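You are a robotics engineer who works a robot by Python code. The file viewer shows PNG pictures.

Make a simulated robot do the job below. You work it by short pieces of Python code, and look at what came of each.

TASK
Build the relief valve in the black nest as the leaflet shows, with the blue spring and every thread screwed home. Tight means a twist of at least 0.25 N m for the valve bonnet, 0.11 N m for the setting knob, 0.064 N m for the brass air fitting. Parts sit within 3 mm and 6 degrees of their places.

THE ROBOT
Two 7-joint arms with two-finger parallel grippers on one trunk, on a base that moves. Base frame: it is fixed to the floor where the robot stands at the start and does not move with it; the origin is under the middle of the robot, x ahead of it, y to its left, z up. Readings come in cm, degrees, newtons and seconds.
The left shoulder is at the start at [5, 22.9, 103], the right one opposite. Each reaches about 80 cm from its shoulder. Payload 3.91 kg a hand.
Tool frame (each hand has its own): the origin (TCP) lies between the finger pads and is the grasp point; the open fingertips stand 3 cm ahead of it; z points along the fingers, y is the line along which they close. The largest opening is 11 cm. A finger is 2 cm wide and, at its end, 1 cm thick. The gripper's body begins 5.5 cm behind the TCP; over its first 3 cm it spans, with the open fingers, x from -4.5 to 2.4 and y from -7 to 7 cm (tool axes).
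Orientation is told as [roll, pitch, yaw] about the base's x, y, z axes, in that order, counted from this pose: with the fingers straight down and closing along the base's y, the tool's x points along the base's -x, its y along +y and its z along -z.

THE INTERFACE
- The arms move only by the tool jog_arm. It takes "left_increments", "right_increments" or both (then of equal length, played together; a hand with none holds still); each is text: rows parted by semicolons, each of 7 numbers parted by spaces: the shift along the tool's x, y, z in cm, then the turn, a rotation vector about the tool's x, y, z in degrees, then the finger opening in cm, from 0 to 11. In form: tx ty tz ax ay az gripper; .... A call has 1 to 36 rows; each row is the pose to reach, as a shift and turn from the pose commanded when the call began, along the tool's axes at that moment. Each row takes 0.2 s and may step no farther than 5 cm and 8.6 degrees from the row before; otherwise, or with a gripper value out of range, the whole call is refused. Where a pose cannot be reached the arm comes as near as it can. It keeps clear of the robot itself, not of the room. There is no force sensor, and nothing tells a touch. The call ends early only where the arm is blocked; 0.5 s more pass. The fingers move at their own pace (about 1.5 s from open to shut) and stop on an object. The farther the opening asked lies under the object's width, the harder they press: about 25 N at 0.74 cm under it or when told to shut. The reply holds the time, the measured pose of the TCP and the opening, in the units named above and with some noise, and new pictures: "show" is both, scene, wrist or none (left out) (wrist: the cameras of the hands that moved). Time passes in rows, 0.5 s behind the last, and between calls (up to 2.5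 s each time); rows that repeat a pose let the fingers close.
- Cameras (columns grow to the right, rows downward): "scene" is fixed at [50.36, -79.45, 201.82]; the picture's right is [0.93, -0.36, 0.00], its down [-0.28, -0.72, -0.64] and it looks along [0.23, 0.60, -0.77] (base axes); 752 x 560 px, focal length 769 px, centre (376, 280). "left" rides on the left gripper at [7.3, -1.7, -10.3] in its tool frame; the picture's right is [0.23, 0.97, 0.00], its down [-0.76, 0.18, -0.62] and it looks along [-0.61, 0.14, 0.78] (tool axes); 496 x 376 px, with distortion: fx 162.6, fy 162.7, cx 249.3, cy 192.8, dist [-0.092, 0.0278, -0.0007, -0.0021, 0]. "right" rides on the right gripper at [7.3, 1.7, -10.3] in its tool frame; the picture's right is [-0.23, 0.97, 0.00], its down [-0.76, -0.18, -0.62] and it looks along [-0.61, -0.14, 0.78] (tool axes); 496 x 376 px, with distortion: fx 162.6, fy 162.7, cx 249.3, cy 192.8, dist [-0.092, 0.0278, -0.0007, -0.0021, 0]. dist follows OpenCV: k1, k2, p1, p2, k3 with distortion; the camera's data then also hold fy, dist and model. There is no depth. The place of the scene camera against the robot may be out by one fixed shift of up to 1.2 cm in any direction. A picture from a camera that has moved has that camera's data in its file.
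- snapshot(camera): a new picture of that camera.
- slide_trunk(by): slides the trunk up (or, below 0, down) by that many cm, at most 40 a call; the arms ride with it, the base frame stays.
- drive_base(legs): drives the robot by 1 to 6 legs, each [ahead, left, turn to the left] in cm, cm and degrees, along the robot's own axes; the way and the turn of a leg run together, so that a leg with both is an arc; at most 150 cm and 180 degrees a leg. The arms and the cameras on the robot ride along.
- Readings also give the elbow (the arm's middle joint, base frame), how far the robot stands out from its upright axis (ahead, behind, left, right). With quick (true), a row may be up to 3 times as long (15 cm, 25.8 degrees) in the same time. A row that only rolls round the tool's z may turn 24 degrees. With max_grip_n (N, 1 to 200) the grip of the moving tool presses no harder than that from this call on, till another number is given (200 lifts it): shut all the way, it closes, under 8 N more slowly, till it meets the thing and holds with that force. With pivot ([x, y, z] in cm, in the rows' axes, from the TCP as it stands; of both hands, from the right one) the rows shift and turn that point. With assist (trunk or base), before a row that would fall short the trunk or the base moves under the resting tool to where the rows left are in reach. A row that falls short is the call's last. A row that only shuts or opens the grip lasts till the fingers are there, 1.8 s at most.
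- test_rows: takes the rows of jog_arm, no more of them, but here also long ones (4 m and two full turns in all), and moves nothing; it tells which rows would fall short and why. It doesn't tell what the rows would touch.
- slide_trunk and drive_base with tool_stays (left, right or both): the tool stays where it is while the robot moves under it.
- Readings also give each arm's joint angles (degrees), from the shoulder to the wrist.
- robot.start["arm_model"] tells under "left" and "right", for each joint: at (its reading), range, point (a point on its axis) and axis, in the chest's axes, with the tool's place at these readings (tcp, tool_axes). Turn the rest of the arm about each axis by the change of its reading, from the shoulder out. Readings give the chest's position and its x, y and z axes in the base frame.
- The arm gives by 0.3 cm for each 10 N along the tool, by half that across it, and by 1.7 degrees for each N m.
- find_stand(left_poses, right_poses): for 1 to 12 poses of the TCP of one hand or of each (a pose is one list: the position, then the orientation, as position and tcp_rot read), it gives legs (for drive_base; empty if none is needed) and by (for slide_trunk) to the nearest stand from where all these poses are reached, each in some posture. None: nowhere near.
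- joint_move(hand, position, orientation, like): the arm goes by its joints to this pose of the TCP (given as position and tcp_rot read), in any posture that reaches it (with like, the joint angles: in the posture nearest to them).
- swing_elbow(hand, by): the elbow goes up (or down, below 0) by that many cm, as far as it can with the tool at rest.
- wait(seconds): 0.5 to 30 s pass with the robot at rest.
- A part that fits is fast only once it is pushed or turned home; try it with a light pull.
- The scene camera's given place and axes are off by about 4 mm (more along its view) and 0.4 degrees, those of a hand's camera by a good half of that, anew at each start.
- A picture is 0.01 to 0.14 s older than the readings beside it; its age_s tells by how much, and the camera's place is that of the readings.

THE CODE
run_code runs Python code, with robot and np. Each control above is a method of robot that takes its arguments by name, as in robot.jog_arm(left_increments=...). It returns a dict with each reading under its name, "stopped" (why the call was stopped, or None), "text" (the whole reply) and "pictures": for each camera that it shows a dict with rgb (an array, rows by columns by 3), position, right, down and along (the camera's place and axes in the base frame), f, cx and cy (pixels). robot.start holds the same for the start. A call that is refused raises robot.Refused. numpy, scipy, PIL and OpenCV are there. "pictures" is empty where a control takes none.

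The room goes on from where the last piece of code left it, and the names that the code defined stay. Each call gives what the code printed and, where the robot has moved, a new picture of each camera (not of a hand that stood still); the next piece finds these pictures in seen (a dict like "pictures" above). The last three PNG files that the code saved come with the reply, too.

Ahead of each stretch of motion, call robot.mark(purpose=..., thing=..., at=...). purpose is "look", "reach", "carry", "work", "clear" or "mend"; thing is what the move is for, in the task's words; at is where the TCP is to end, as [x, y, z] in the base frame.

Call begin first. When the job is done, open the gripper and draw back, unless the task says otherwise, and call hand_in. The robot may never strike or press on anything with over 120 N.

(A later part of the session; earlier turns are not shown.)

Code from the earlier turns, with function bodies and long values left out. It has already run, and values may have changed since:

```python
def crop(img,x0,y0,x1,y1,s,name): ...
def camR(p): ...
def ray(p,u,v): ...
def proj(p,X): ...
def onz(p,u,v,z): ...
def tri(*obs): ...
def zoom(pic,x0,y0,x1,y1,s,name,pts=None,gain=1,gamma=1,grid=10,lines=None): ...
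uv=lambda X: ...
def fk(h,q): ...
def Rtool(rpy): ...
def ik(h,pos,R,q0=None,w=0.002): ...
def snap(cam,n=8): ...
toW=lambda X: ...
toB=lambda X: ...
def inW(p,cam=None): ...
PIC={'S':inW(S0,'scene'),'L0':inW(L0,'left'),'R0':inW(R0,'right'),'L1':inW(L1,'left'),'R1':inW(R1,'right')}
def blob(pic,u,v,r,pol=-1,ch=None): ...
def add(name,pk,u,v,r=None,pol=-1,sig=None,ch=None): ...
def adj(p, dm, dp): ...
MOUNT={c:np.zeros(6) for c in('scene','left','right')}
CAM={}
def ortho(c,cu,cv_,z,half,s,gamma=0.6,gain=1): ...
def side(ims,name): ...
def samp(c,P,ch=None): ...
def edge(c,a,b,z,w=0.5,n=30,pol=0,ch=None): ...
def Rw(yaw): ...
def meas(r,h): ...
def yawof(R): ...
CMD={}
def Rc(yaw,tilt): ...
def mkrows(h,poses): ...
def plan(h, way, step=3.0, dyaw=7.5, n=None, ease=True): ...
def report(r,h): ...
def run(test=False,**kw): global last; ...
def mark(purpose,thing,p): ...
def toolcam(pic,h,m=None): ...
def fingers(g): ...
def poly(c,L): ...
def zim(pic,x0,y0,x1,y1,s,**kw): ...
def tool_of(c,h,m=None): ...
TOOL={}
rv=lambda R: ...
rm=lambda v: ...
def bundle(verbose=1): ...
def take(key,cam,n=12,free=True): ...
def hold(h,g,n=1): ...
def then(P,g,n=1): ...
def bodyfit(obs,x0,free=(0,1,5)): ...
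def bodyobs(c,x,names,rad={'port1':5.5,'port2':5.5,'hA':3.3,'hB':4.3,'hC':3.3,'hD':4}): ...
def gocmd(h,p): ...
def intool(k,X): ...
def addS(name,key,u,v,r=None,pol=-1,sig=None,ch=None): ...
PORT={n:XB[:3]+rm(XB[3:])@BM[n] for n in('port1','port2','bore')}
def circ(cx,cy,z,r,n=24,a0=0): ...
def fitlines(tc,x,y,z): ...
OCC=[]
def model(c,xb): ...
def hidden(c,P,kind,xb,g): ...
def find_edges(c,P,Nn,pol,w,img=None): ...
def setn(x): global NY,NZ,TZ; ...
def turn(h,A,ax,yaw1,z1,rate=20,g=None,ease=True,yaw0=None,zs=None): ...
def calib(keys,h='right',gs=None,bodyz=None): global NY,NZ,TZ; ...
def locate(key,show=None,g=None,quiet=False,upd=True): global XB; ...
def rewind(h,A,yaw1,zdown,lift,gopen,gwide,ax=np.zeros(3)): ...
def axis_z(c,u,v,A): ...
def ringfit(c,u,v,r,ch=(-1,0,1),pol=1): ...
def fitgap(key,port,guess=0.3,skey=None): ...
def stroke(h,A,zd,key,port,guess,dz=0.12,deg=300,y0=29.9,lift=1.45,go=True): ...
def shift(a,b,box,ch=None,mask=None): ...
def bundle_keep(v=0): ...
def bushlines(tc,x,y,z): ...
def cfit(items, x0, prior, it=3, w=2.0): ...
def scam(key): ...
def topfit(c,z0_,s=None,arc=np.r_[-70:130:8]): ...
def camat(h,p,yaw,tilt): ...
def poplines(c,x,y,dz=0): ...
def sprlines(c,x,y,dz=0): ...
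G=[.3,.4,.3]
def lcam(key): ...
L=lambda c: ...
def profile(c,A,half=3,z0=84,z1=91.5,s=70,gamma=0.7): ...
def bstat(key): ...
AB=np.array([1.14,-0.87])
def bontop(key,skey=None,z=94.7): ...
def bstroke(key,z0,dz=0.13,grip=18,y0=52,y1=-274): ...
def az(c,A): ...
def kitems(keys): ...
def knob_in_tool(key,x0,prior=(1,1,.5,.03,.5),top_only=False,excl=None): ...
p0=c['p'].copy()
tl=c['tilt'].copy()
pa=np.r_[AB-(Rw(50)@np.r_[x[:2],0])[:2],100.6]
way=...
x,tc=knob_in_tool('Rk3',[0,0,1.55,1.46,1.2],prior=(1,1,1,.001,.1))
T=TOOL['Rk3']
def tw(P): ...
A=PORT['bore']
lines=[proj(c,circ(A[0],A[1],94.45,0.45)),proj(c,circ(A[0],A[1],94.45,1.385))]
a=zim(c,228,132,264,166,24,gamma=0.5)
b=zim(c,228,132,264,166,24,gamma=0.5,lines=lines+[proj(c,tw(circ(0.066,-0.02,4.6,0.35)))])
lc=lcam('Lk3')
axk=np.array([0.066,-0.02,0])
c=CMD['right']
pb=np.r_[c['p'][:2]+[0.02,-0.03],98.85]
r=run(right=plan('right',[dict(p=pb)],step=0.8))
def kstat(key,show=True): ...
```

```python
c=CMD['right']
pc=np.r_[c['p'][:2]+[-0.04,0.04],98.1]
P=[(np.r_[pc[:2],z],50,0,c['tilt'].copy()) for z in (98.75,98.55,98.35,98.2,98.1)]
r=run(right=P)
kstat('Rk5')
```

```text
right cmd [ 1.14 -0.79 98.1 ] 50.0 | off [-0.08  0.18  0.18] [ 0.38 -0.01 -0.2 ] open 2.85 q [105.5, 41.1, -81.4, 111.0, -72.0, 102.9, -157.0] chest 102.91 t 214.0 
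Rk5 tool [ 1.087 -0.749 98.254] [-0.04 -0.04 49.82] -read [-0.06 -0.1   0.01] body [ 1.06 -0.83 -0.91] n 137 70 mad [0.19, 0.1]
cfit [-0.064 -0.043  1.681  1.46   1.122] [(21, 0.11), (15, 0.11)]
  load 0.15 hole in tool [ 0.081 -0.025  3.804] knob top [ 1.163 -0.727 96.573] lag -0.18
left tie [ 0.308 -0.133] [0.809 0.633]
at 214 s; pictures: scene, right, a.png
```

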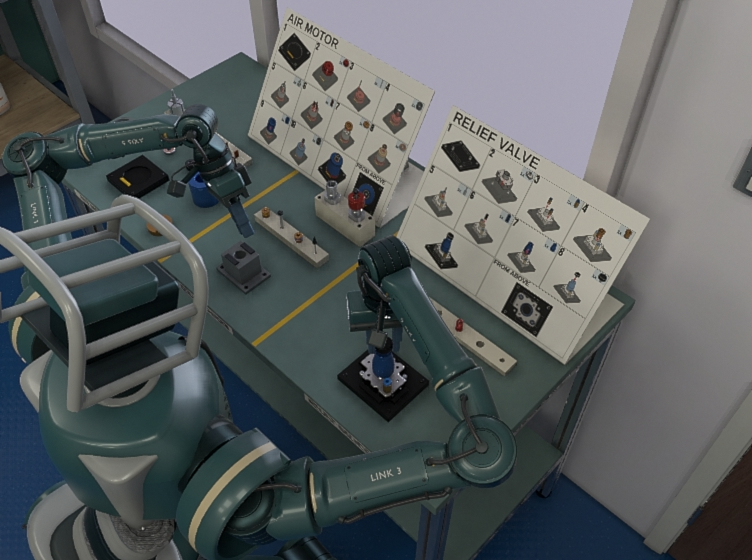

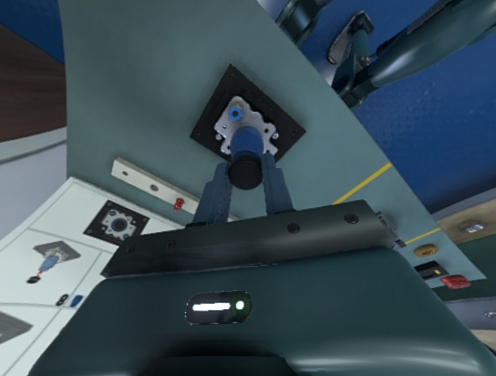

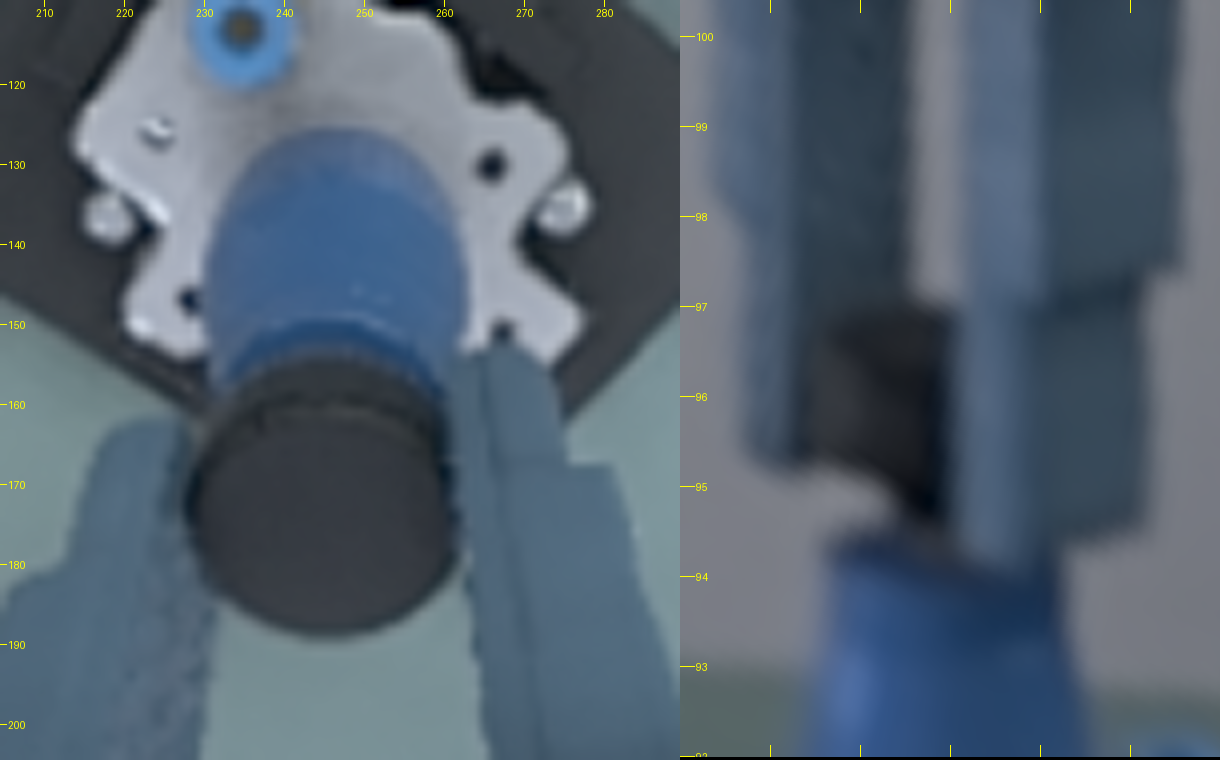

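```python
AKN=np.array([1.12,-0.86])
mark('work','setting knob',[AKN[0],AKN[1],97.92])
c=CMD['right']
P=[(np.r_[c['p'][:2],98.03],44,0,c['tilt'].copy())]+turn('right',AKN,axk,-274,97.92,rate=20,g=0,yaw0=44,zs=98.03)
r=run(right=P)
kstat('Rk6'); print(shift(PIC['Rk3'],PIC['Rk6'],(230,170,262,194)))
```

```text
right cmd [ 1.1  -0.79 97.92] -274.0 | off [-0.07  0.2   0.23] [ 0.2   0.06 -0.4 ] open 2.85 q [138.1, 35.7, -121.4, 111.2, -54.3, 78.7, 155.2] chest 103.17 t 218.0 
Rk6 tool [ 1.111 -0.779 98.093] [-0.01  0.11 85.67] -read [ 0.03 -0.11  0.03] body [ 1.13 -0.87 -0.5 ] n 135 68 mad [0.15, 0.11]
cfit [ 0.011 -0.042  1.564  1.46   1.079] [(21, 0.1), (14, 0.37)]
  load 0.17 hole in tool [ 0.079 -0.028  3.643] knob top [ 1.152 -0.796 96.529] lag -0.33
left tie [ 0.506 -0.043] [0.595 0.311]
[-0.215  0.169]
at 218 s; pictures: scene, right, a.png
```

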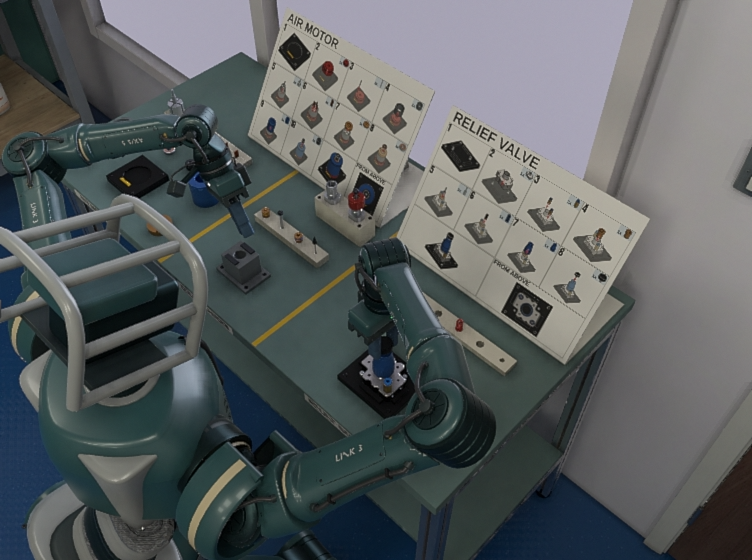

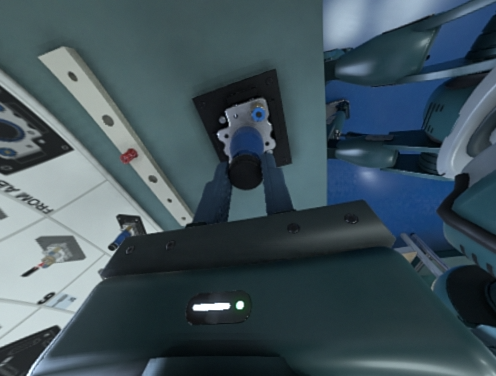

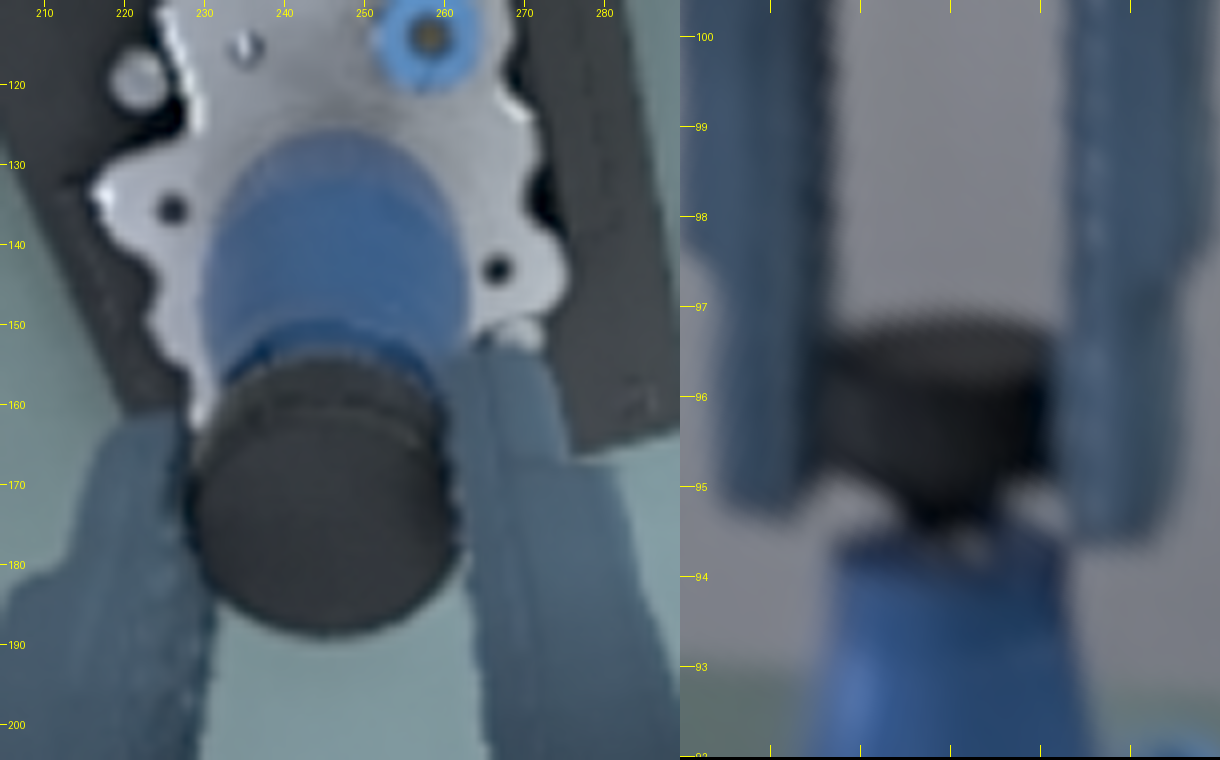

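```python
def kstroke(key,z0,dz=0.13,grip=16,y0=50,y1=-274):
    mark('work','setting knob',[AKN[0],AKN[1],z0-dz])
    c=CMD['right']; tl=c['tilt'].copy(); ya=c['yaw']
    P=[(np.r_[c['p'][:2],c['p'][2]],ya,3.8,tl)]
    n=int(np.ceil(abs(y0-ya)/23.6))
    for i,y in enumerate(np.linspace(ya,y0,n+1)[1:]):
        s=min(1,(i+1)/8); P.append((c['p']*(1-s)+np.r_[AKN,z0]*s,y,3.8,tl))
    P.append((np.r_[AKN,z0],y0,0,tl))
    P+=turn('right',AKN,np.zeros(3),y1,z0-dz,rate=22,g=0,yaw0=y0,zs=z0)
    r=run(right=P,max_grip_n=grip)
    kstat(key); return ktop(key)
def ktop(key,z=96.5):
    c=CAM[key]; A=PORT['bore']; a=az(c,A)
    x=cfit([(c,lambda x:([A[0],A[1],x[0]],x[1]),a+np.r_[-50:51:5],1,G),(c,lambda x:([A[0],A[1],x[0]-1.12],x[1]),a+180+np.r_[-50:51:5],1,G)],[z,1.46],[.5,.02],w=1.5)
    return x[0]
print([round(ktop(k,z),3) for k,z in (('Rk5',96.7),('Rk6',96.6))])
AKN=np.array([1.13,-0.87])
kstroke('Rk7',98.03)
```

```text
cfit [96.739  1.447] [(21, 0.38), (18, 0.41)]
cfit [96.66   1.429] [(21, 0.08), (16, 0.21)]
[np.float64(96.739), np.float64(96.66)]
right cmd [ 1.13 -0.87 97.9 ] -274.0 | off [-0.2   0.06  0.05] [ 0.21  0.16 -0.1 ] open 2.86 q [137.9, 35.8, -121.4, 111.1, -54.4, 78.7, 154.9] chest 103.08 t 226.0 
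Rk7 tool [ 1.131 -0.867 97.955] [ 0.05  0.08 85.84] -read [ 0.1  -0.08  0.03] body [ 1.14 -0.86 -0.34] n 133 66 mad [0.17, 0.1]
cfit [0.374 0.091 0.97  1.46  1.315] [(21, 0.11), (18, 0.29)]
  load 0.06 hole in tool [-0.013 -0.011  3.505] knob top [ 1.012 -1.235 96.986] lag -0.16
left tie [ 0.183 -0.306] [0.719 0.468]
cfit [96.559  1.426] [(21, 0.1), (17, 0.11)]
at 226 s; pictures: scene, a.png
```

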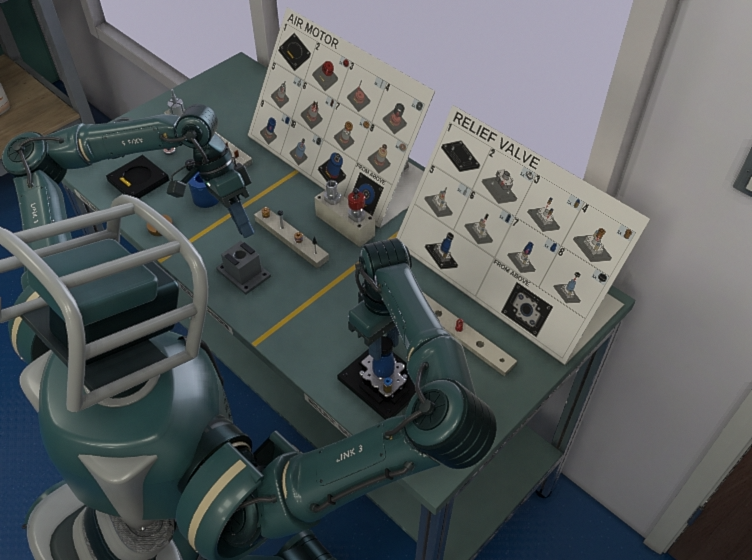

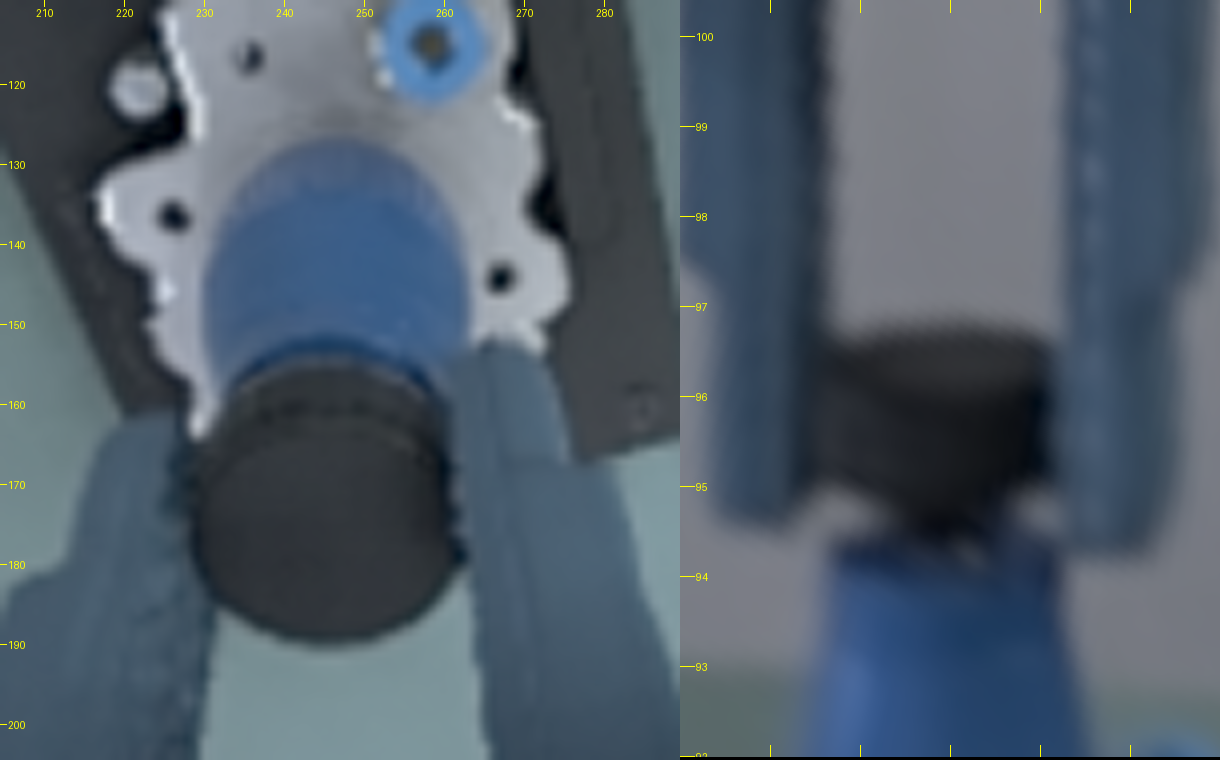

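```python
kstroke('Rk8',97.93,dz=0.11)
```

```text
right cmd [ 1.13 -0.87 97.82] -274.0 | off [-0.06  0.23  0.02] [ 0.    0.07 -0.  ] open 2.85 q [137.2, 36.2, -120.2, 111.1, -55.0, 79.6, 155.3] chest 102.89 t 234.2 
Rk8 tool [ 1.113 -0.817 97.865] [ 0.04  0.28 86.02] -read [-0.05 -0.04  0.03] body [ 1.14 -0.86 -0.33] n 133 67 mad [0.14, 0.1]
cfit [0.341 0.052 1.09  1.46  1.297] [(21, 0.18), (18, 0.39)]
  load 0.04 hole in tool [ 0.027 -0.034  3.415] knob top [ 1.036 -1.159 96.776] lag 0.02
left tie [ 0.439 -0.086] [0.667 0.571]
cfit [96.401  1.446] [(21, 0.06), (6, 1.06)]
at 234 s; pictures: scene, a.png
```

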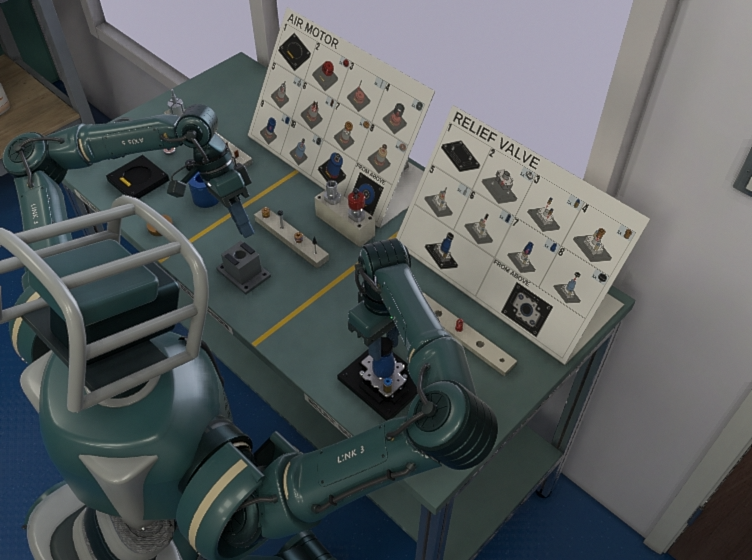

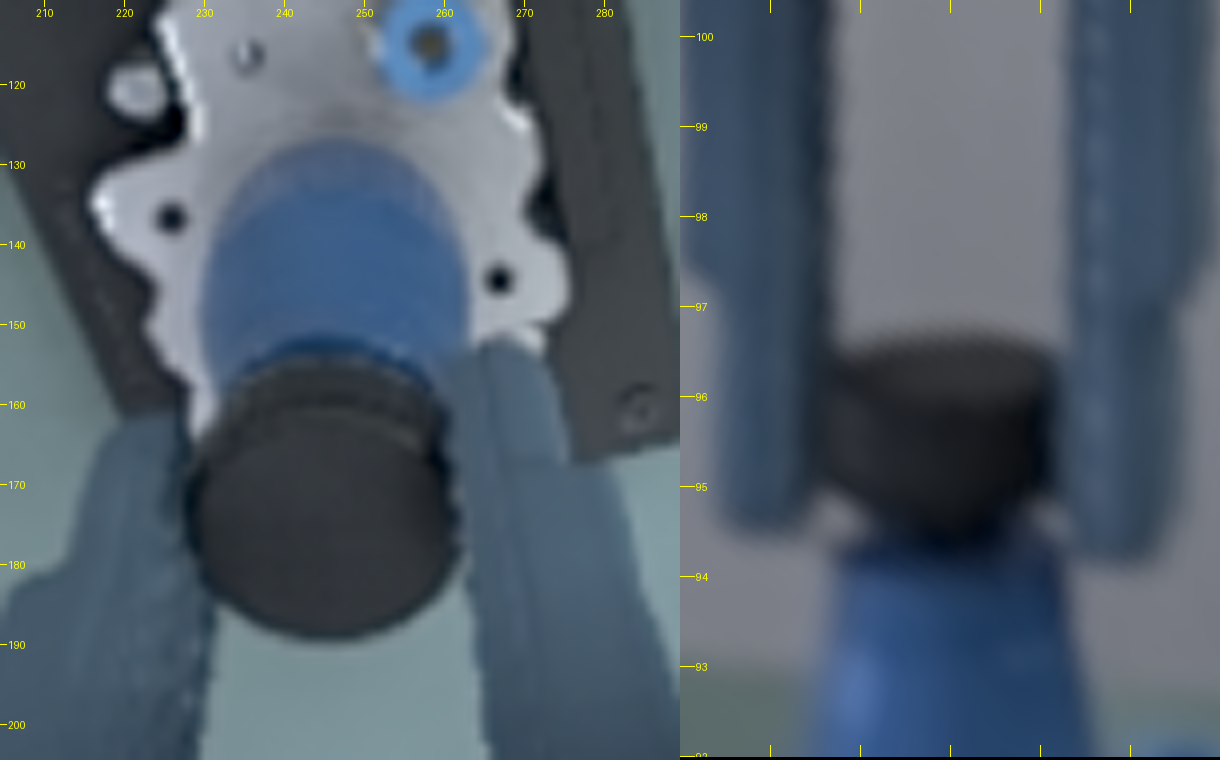

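```python
def ktopL(key):
    lc=adj(PIC[key],MOUNT['left'],np.zeros(6)); ref=adj(PIC['LRk6'],MOUNT['left'],np.zeros(6))
    d=shift(PIC['LRk6'],PIC[key],(84,96,134,140))
    lc=dict(ref); lc['f32']=PIC[key]['f32']; lc['cx']=ref['cx']+d[0]; lc['cy']=ref['cy']+d[1]
    A=PORT['bore']; a=az(lc,A)
    x=cfit([(lc,lambda x:([1.11,-0.84,x[0]],1.45),a+np.r_[-35:36:5],1,G)],[96.5],[.5],w=1.5); print('   ',key,d,x)
    return x[0]
for k in ('LRk6','LRk7','LRk8'): ktopL(k)
kstroke('Rk9',97.85,dz=0.08); ktopL('LRk9')
```

```text
cfit [96.461] [(15, 0.1)]
    LRk6 [0. 0.] [96.461]
cfit [96.361] [(15, 0.02)]
    LRk7 [0.19  0.077] [96.361]
cfit [96.258] [(15, 0.0)]
    LRk8 [-0.05  -0.223] [96.258]
right cmd [ 1.13 -0.87 97.77] -274.0 | off [-0.17  0.16 -0.05] [0.02 0.37 0.3 ] open 2.84 q [136.5, 36.3, -119.8, 111.2, -55.4, 79.8, 155.3] chest 102.99 t 242.2 
Rk9 tool [ 1.102 -0.865 97.792] [ 0.3   0.31 86.33] -read [ 0.04 -0.09  0.04] body [ 1.11 -0.85 -1.  ] n 133 66 mad [0.15, 0.1]
cfit [0.297 0.07  1.02  1.46  1.296] [(21, 0.2), (17, 0.21)]
  load 0.02 hole in tool [-0.031 -0.025  3.342] knob top [ 1.007 -1.163 96.774] lag 0.33
left tie [ 0.39  -0.101] [0.761 0.669]
cfit [96.438  1.42 ] [(21, 0.1), (17, 0.2)]
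cfit [96.224] [(15, 0.0)]
    LRk9 [ 0.067 -0.226] [96.224]
at 242 s; pictures: scene, a.png
```

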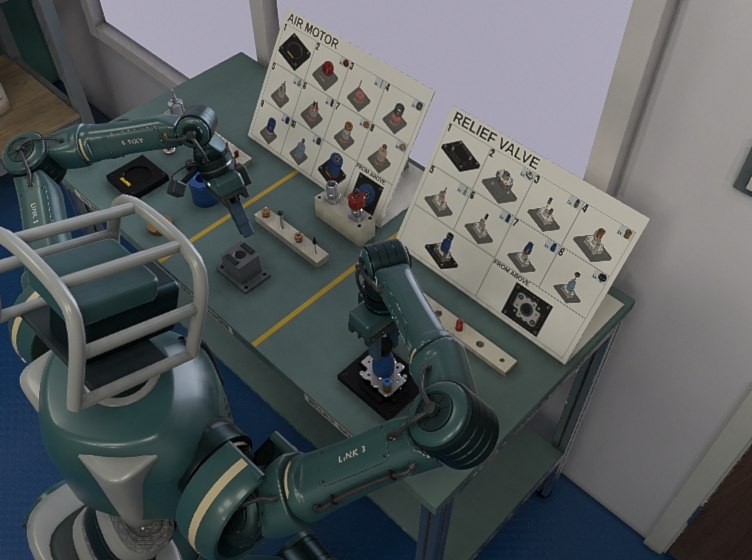

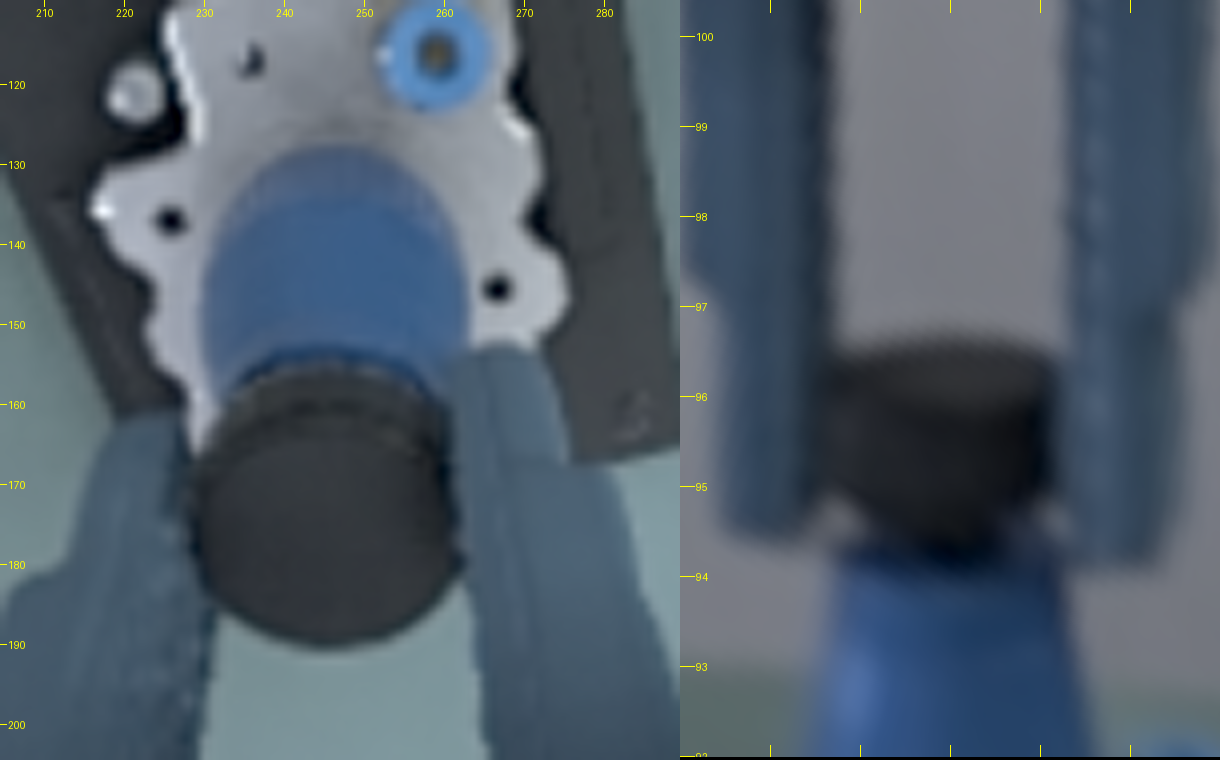

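```python
c=CMD['right']; p0=c['p'].copy(); tl=c['tilt'].copy()
pe=np.array([-2.0,-13.0,106.0])
mark('clear','setting knob',pe)
P=[(p0,-274,5.0,tl),(p0+[0,0,0.7],-274,5.5,tl),(p0+[0,0,2.4],-273,6,tl),(p0+[-0.1,-0.4,4.6],-270,6.5,tl),(p0+[-0.6,-2.3,6.4],-264,7,tl),(p0+[-1.3,-5.1,7.5],-257,7,tl),(p0+[-2.1,-8.1,8.0],-250,7,tl),(p0+[-2.7,-10.6,8.2],-244,7,tl),(pe+[0.1,0.4,0],-241,7,tl),(pe,-240,7,tl)]
t=run(right=P,test=True)
if 'every row' in t['text']:
    r=run(right=P,max_grip_n=200)
    take('Rf','right'); take('Lf','left'); take('Sf','scene',n=24)
    pr=proj(CAM['Rf'],np.array([[1.1,-0.85,90.5]]))[0].astype(int); print(pr)
    side([zim(CAM['Sf'],330,320,440,430,7,gamma=0.7),zim(CAM['Lf'],50,80,140,160,9,gamma=0.6)],'a.png')
    side([zim(CAM['Rf'],max(0,pr[0]-70),max(0,pr[1]-60),pr[0]+70,pr[1]+60,8,gamma=0.6)],'b.png')
```

```text
every row is in reach
right cmd [ -2. -13. 106.] -240.0 | off [ 0.07  0.12 -0.05] [ 0.11  0.17 -0.  ] open 6.96 q [143.7, 57.4, -112.8, 110.0, -56.1, 103.1, 110.7] chest 102.98 t 244.9 
[213 182]
at 245 s; pictures: scene, right, a.png, b.png
```

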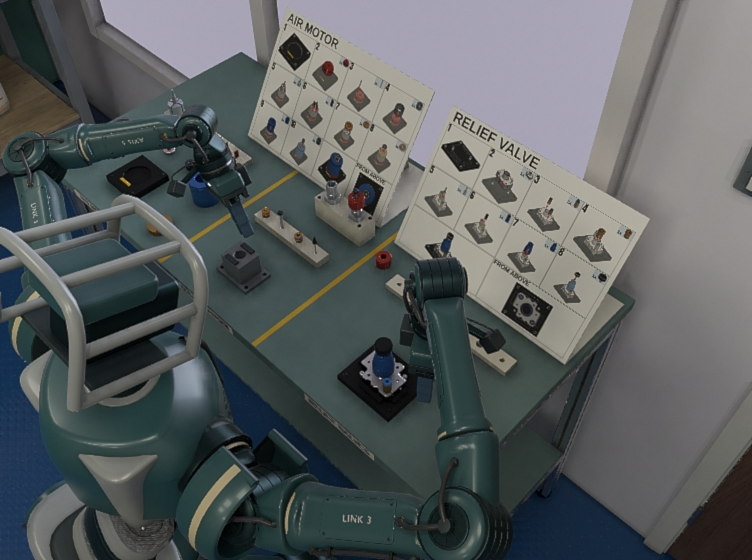

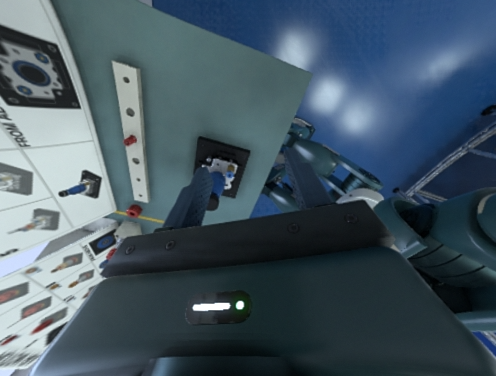

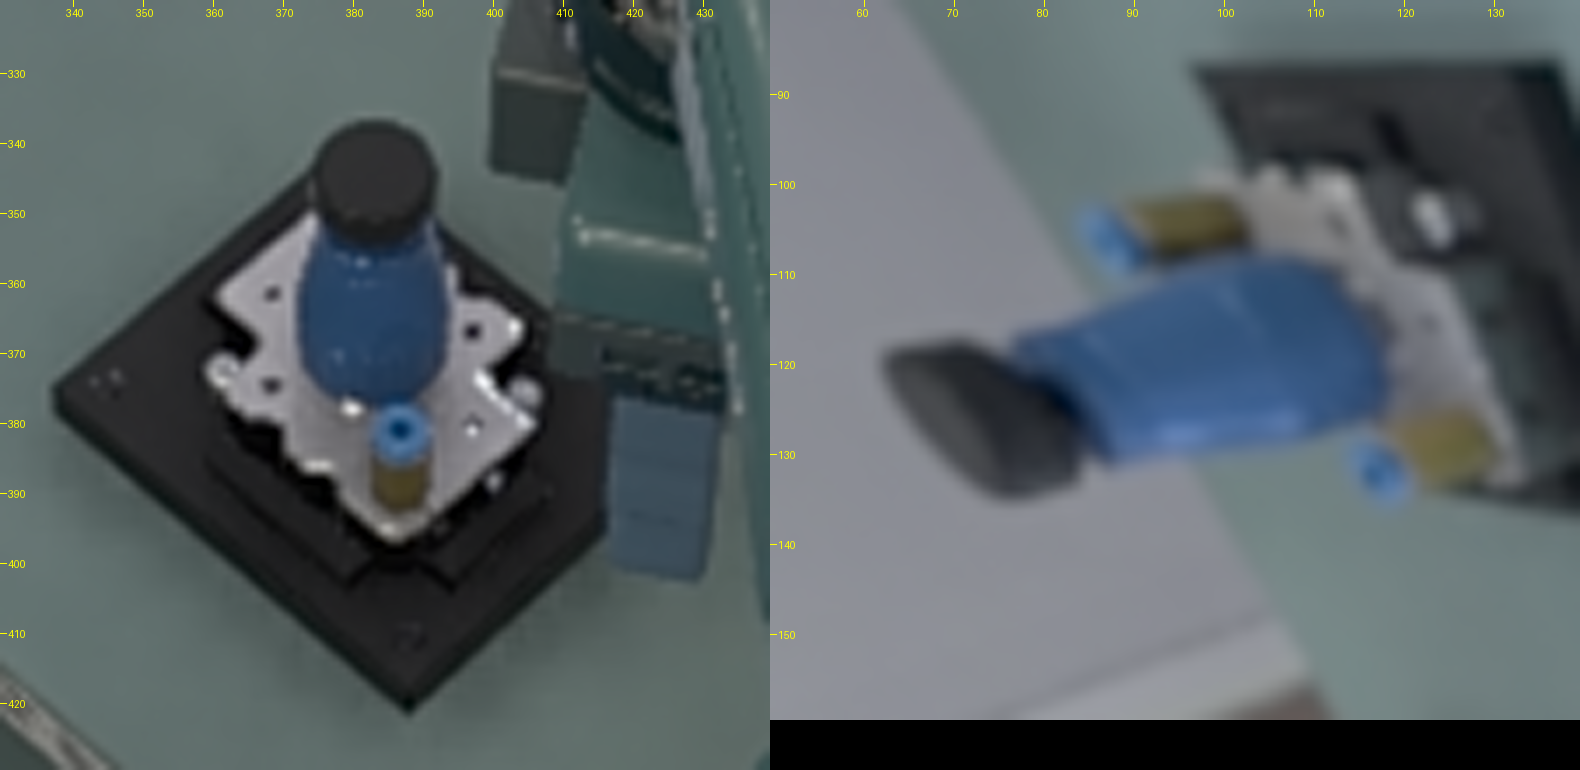

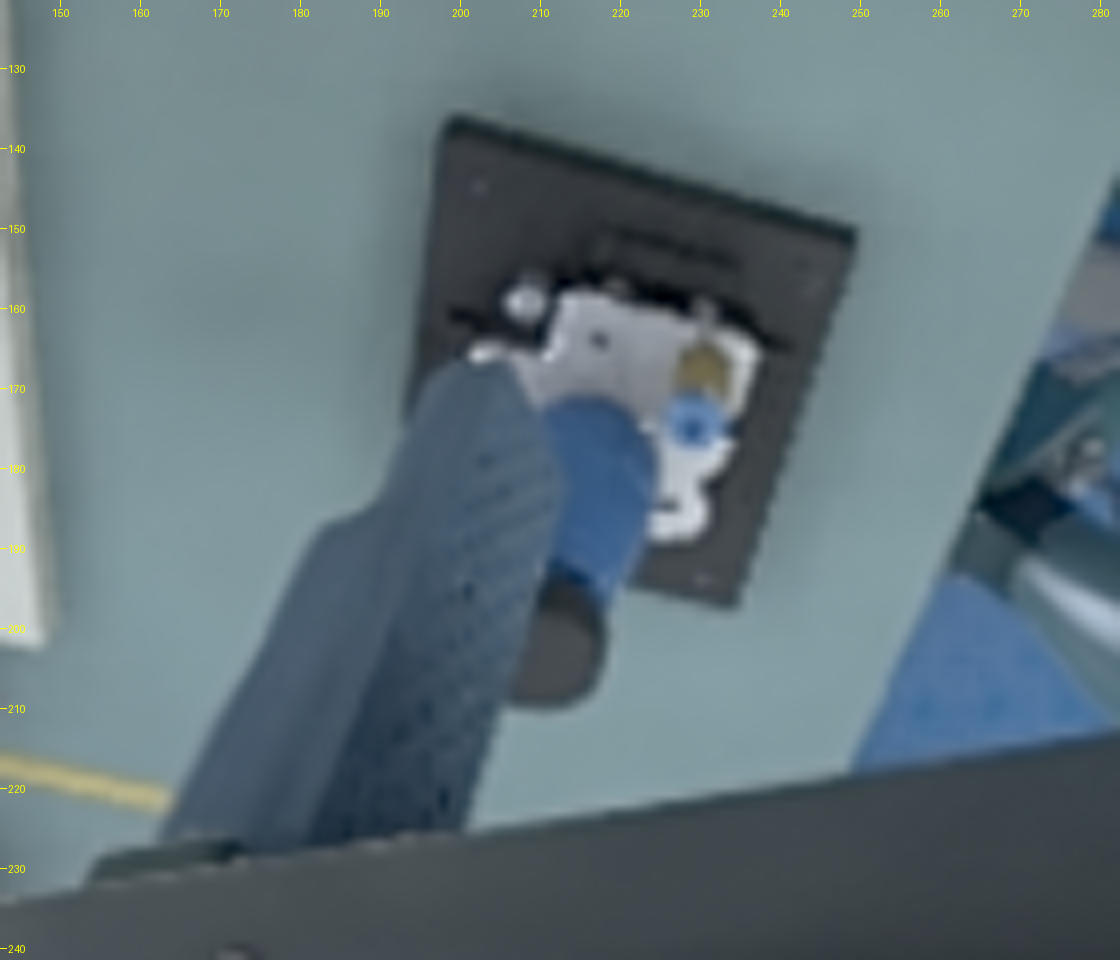

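```python
ktopL('Lf')
side([zim(CAM['S'],90,60,560,440,2,gamma=0.8,grid=100),zim(CAM['Sf'],90,60,560,440,2,gamma=0.8,grid=100)],'a.png')
lc=lcam('Lf')
side([profile(lc,PORT['bore'],half=5,z0=85,z1=98,s=60,gamma=0.6)],'b.png')
```

```text
cfit [96.23] [(15, 0.01)]
    Lf [-0.094 -0.275] [96.23]
left tie [ 0.286 -0.199] [0.32  0.059]
at 245 s; pictures: a.png, b.png
```

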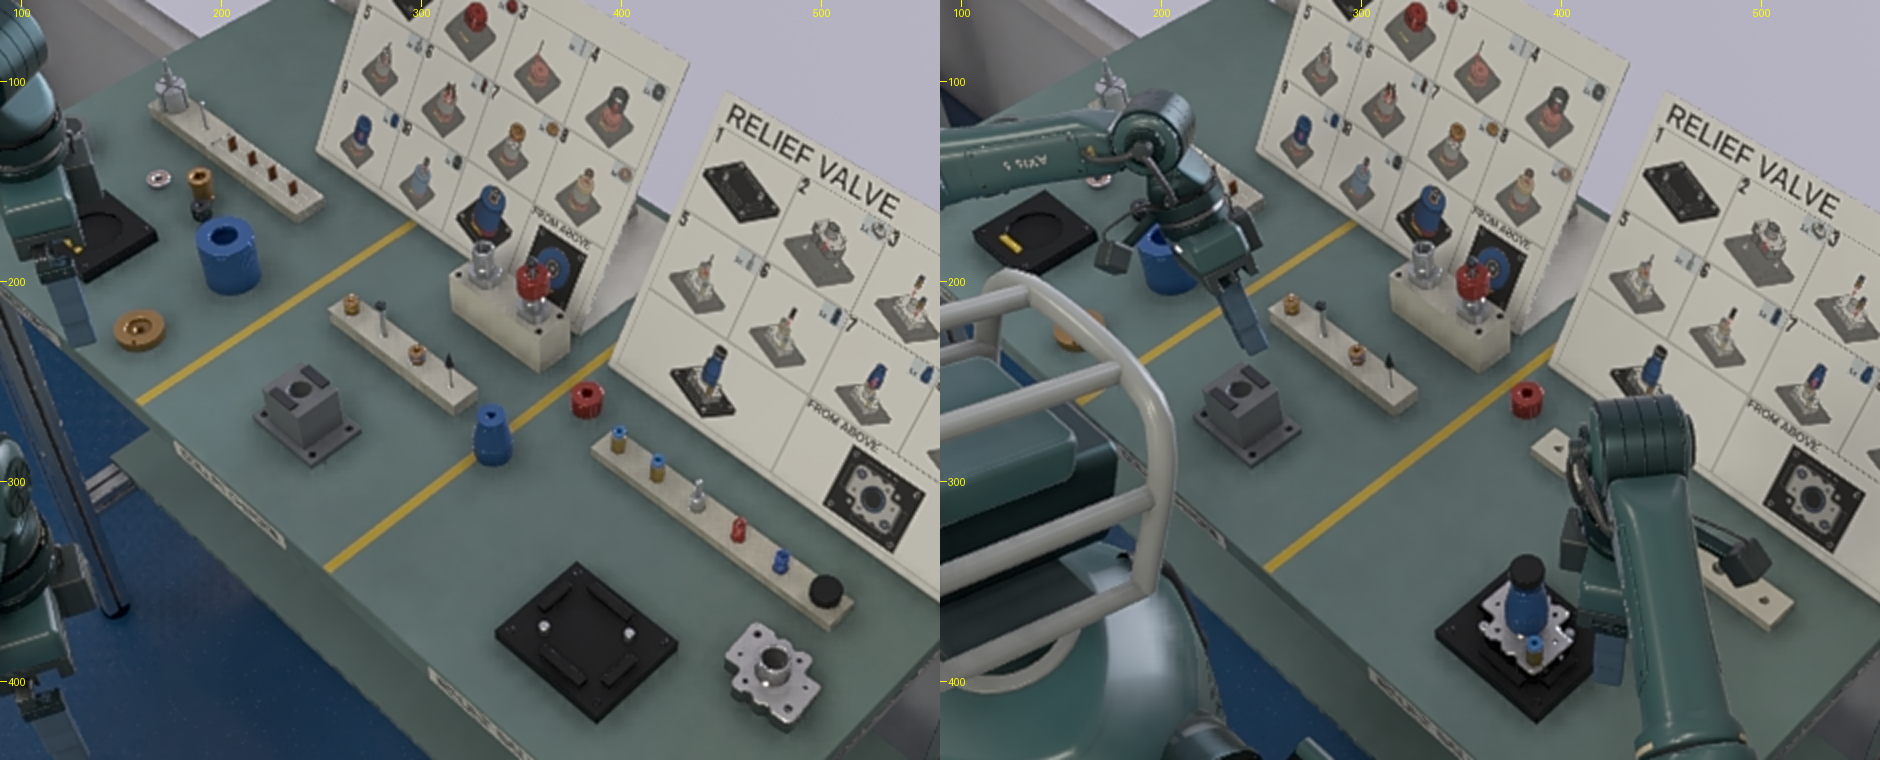

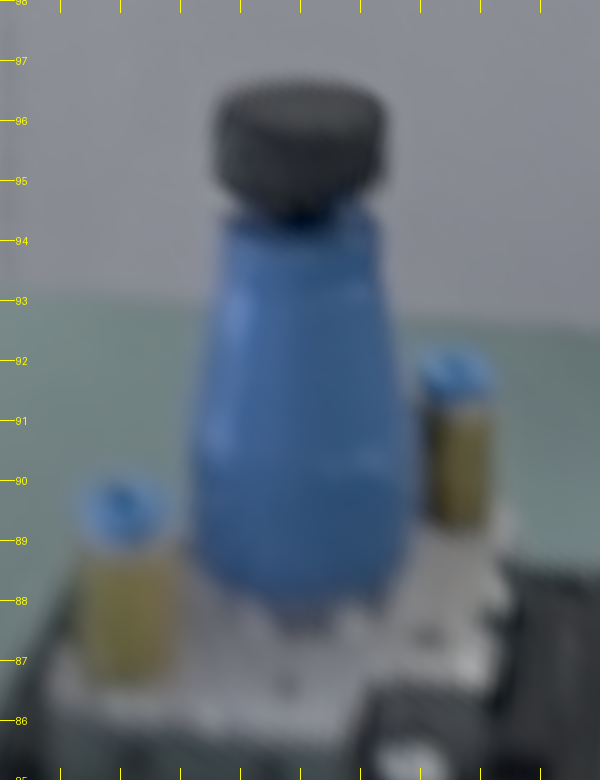

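Request:
hand_in()

```text
Handed in.
```

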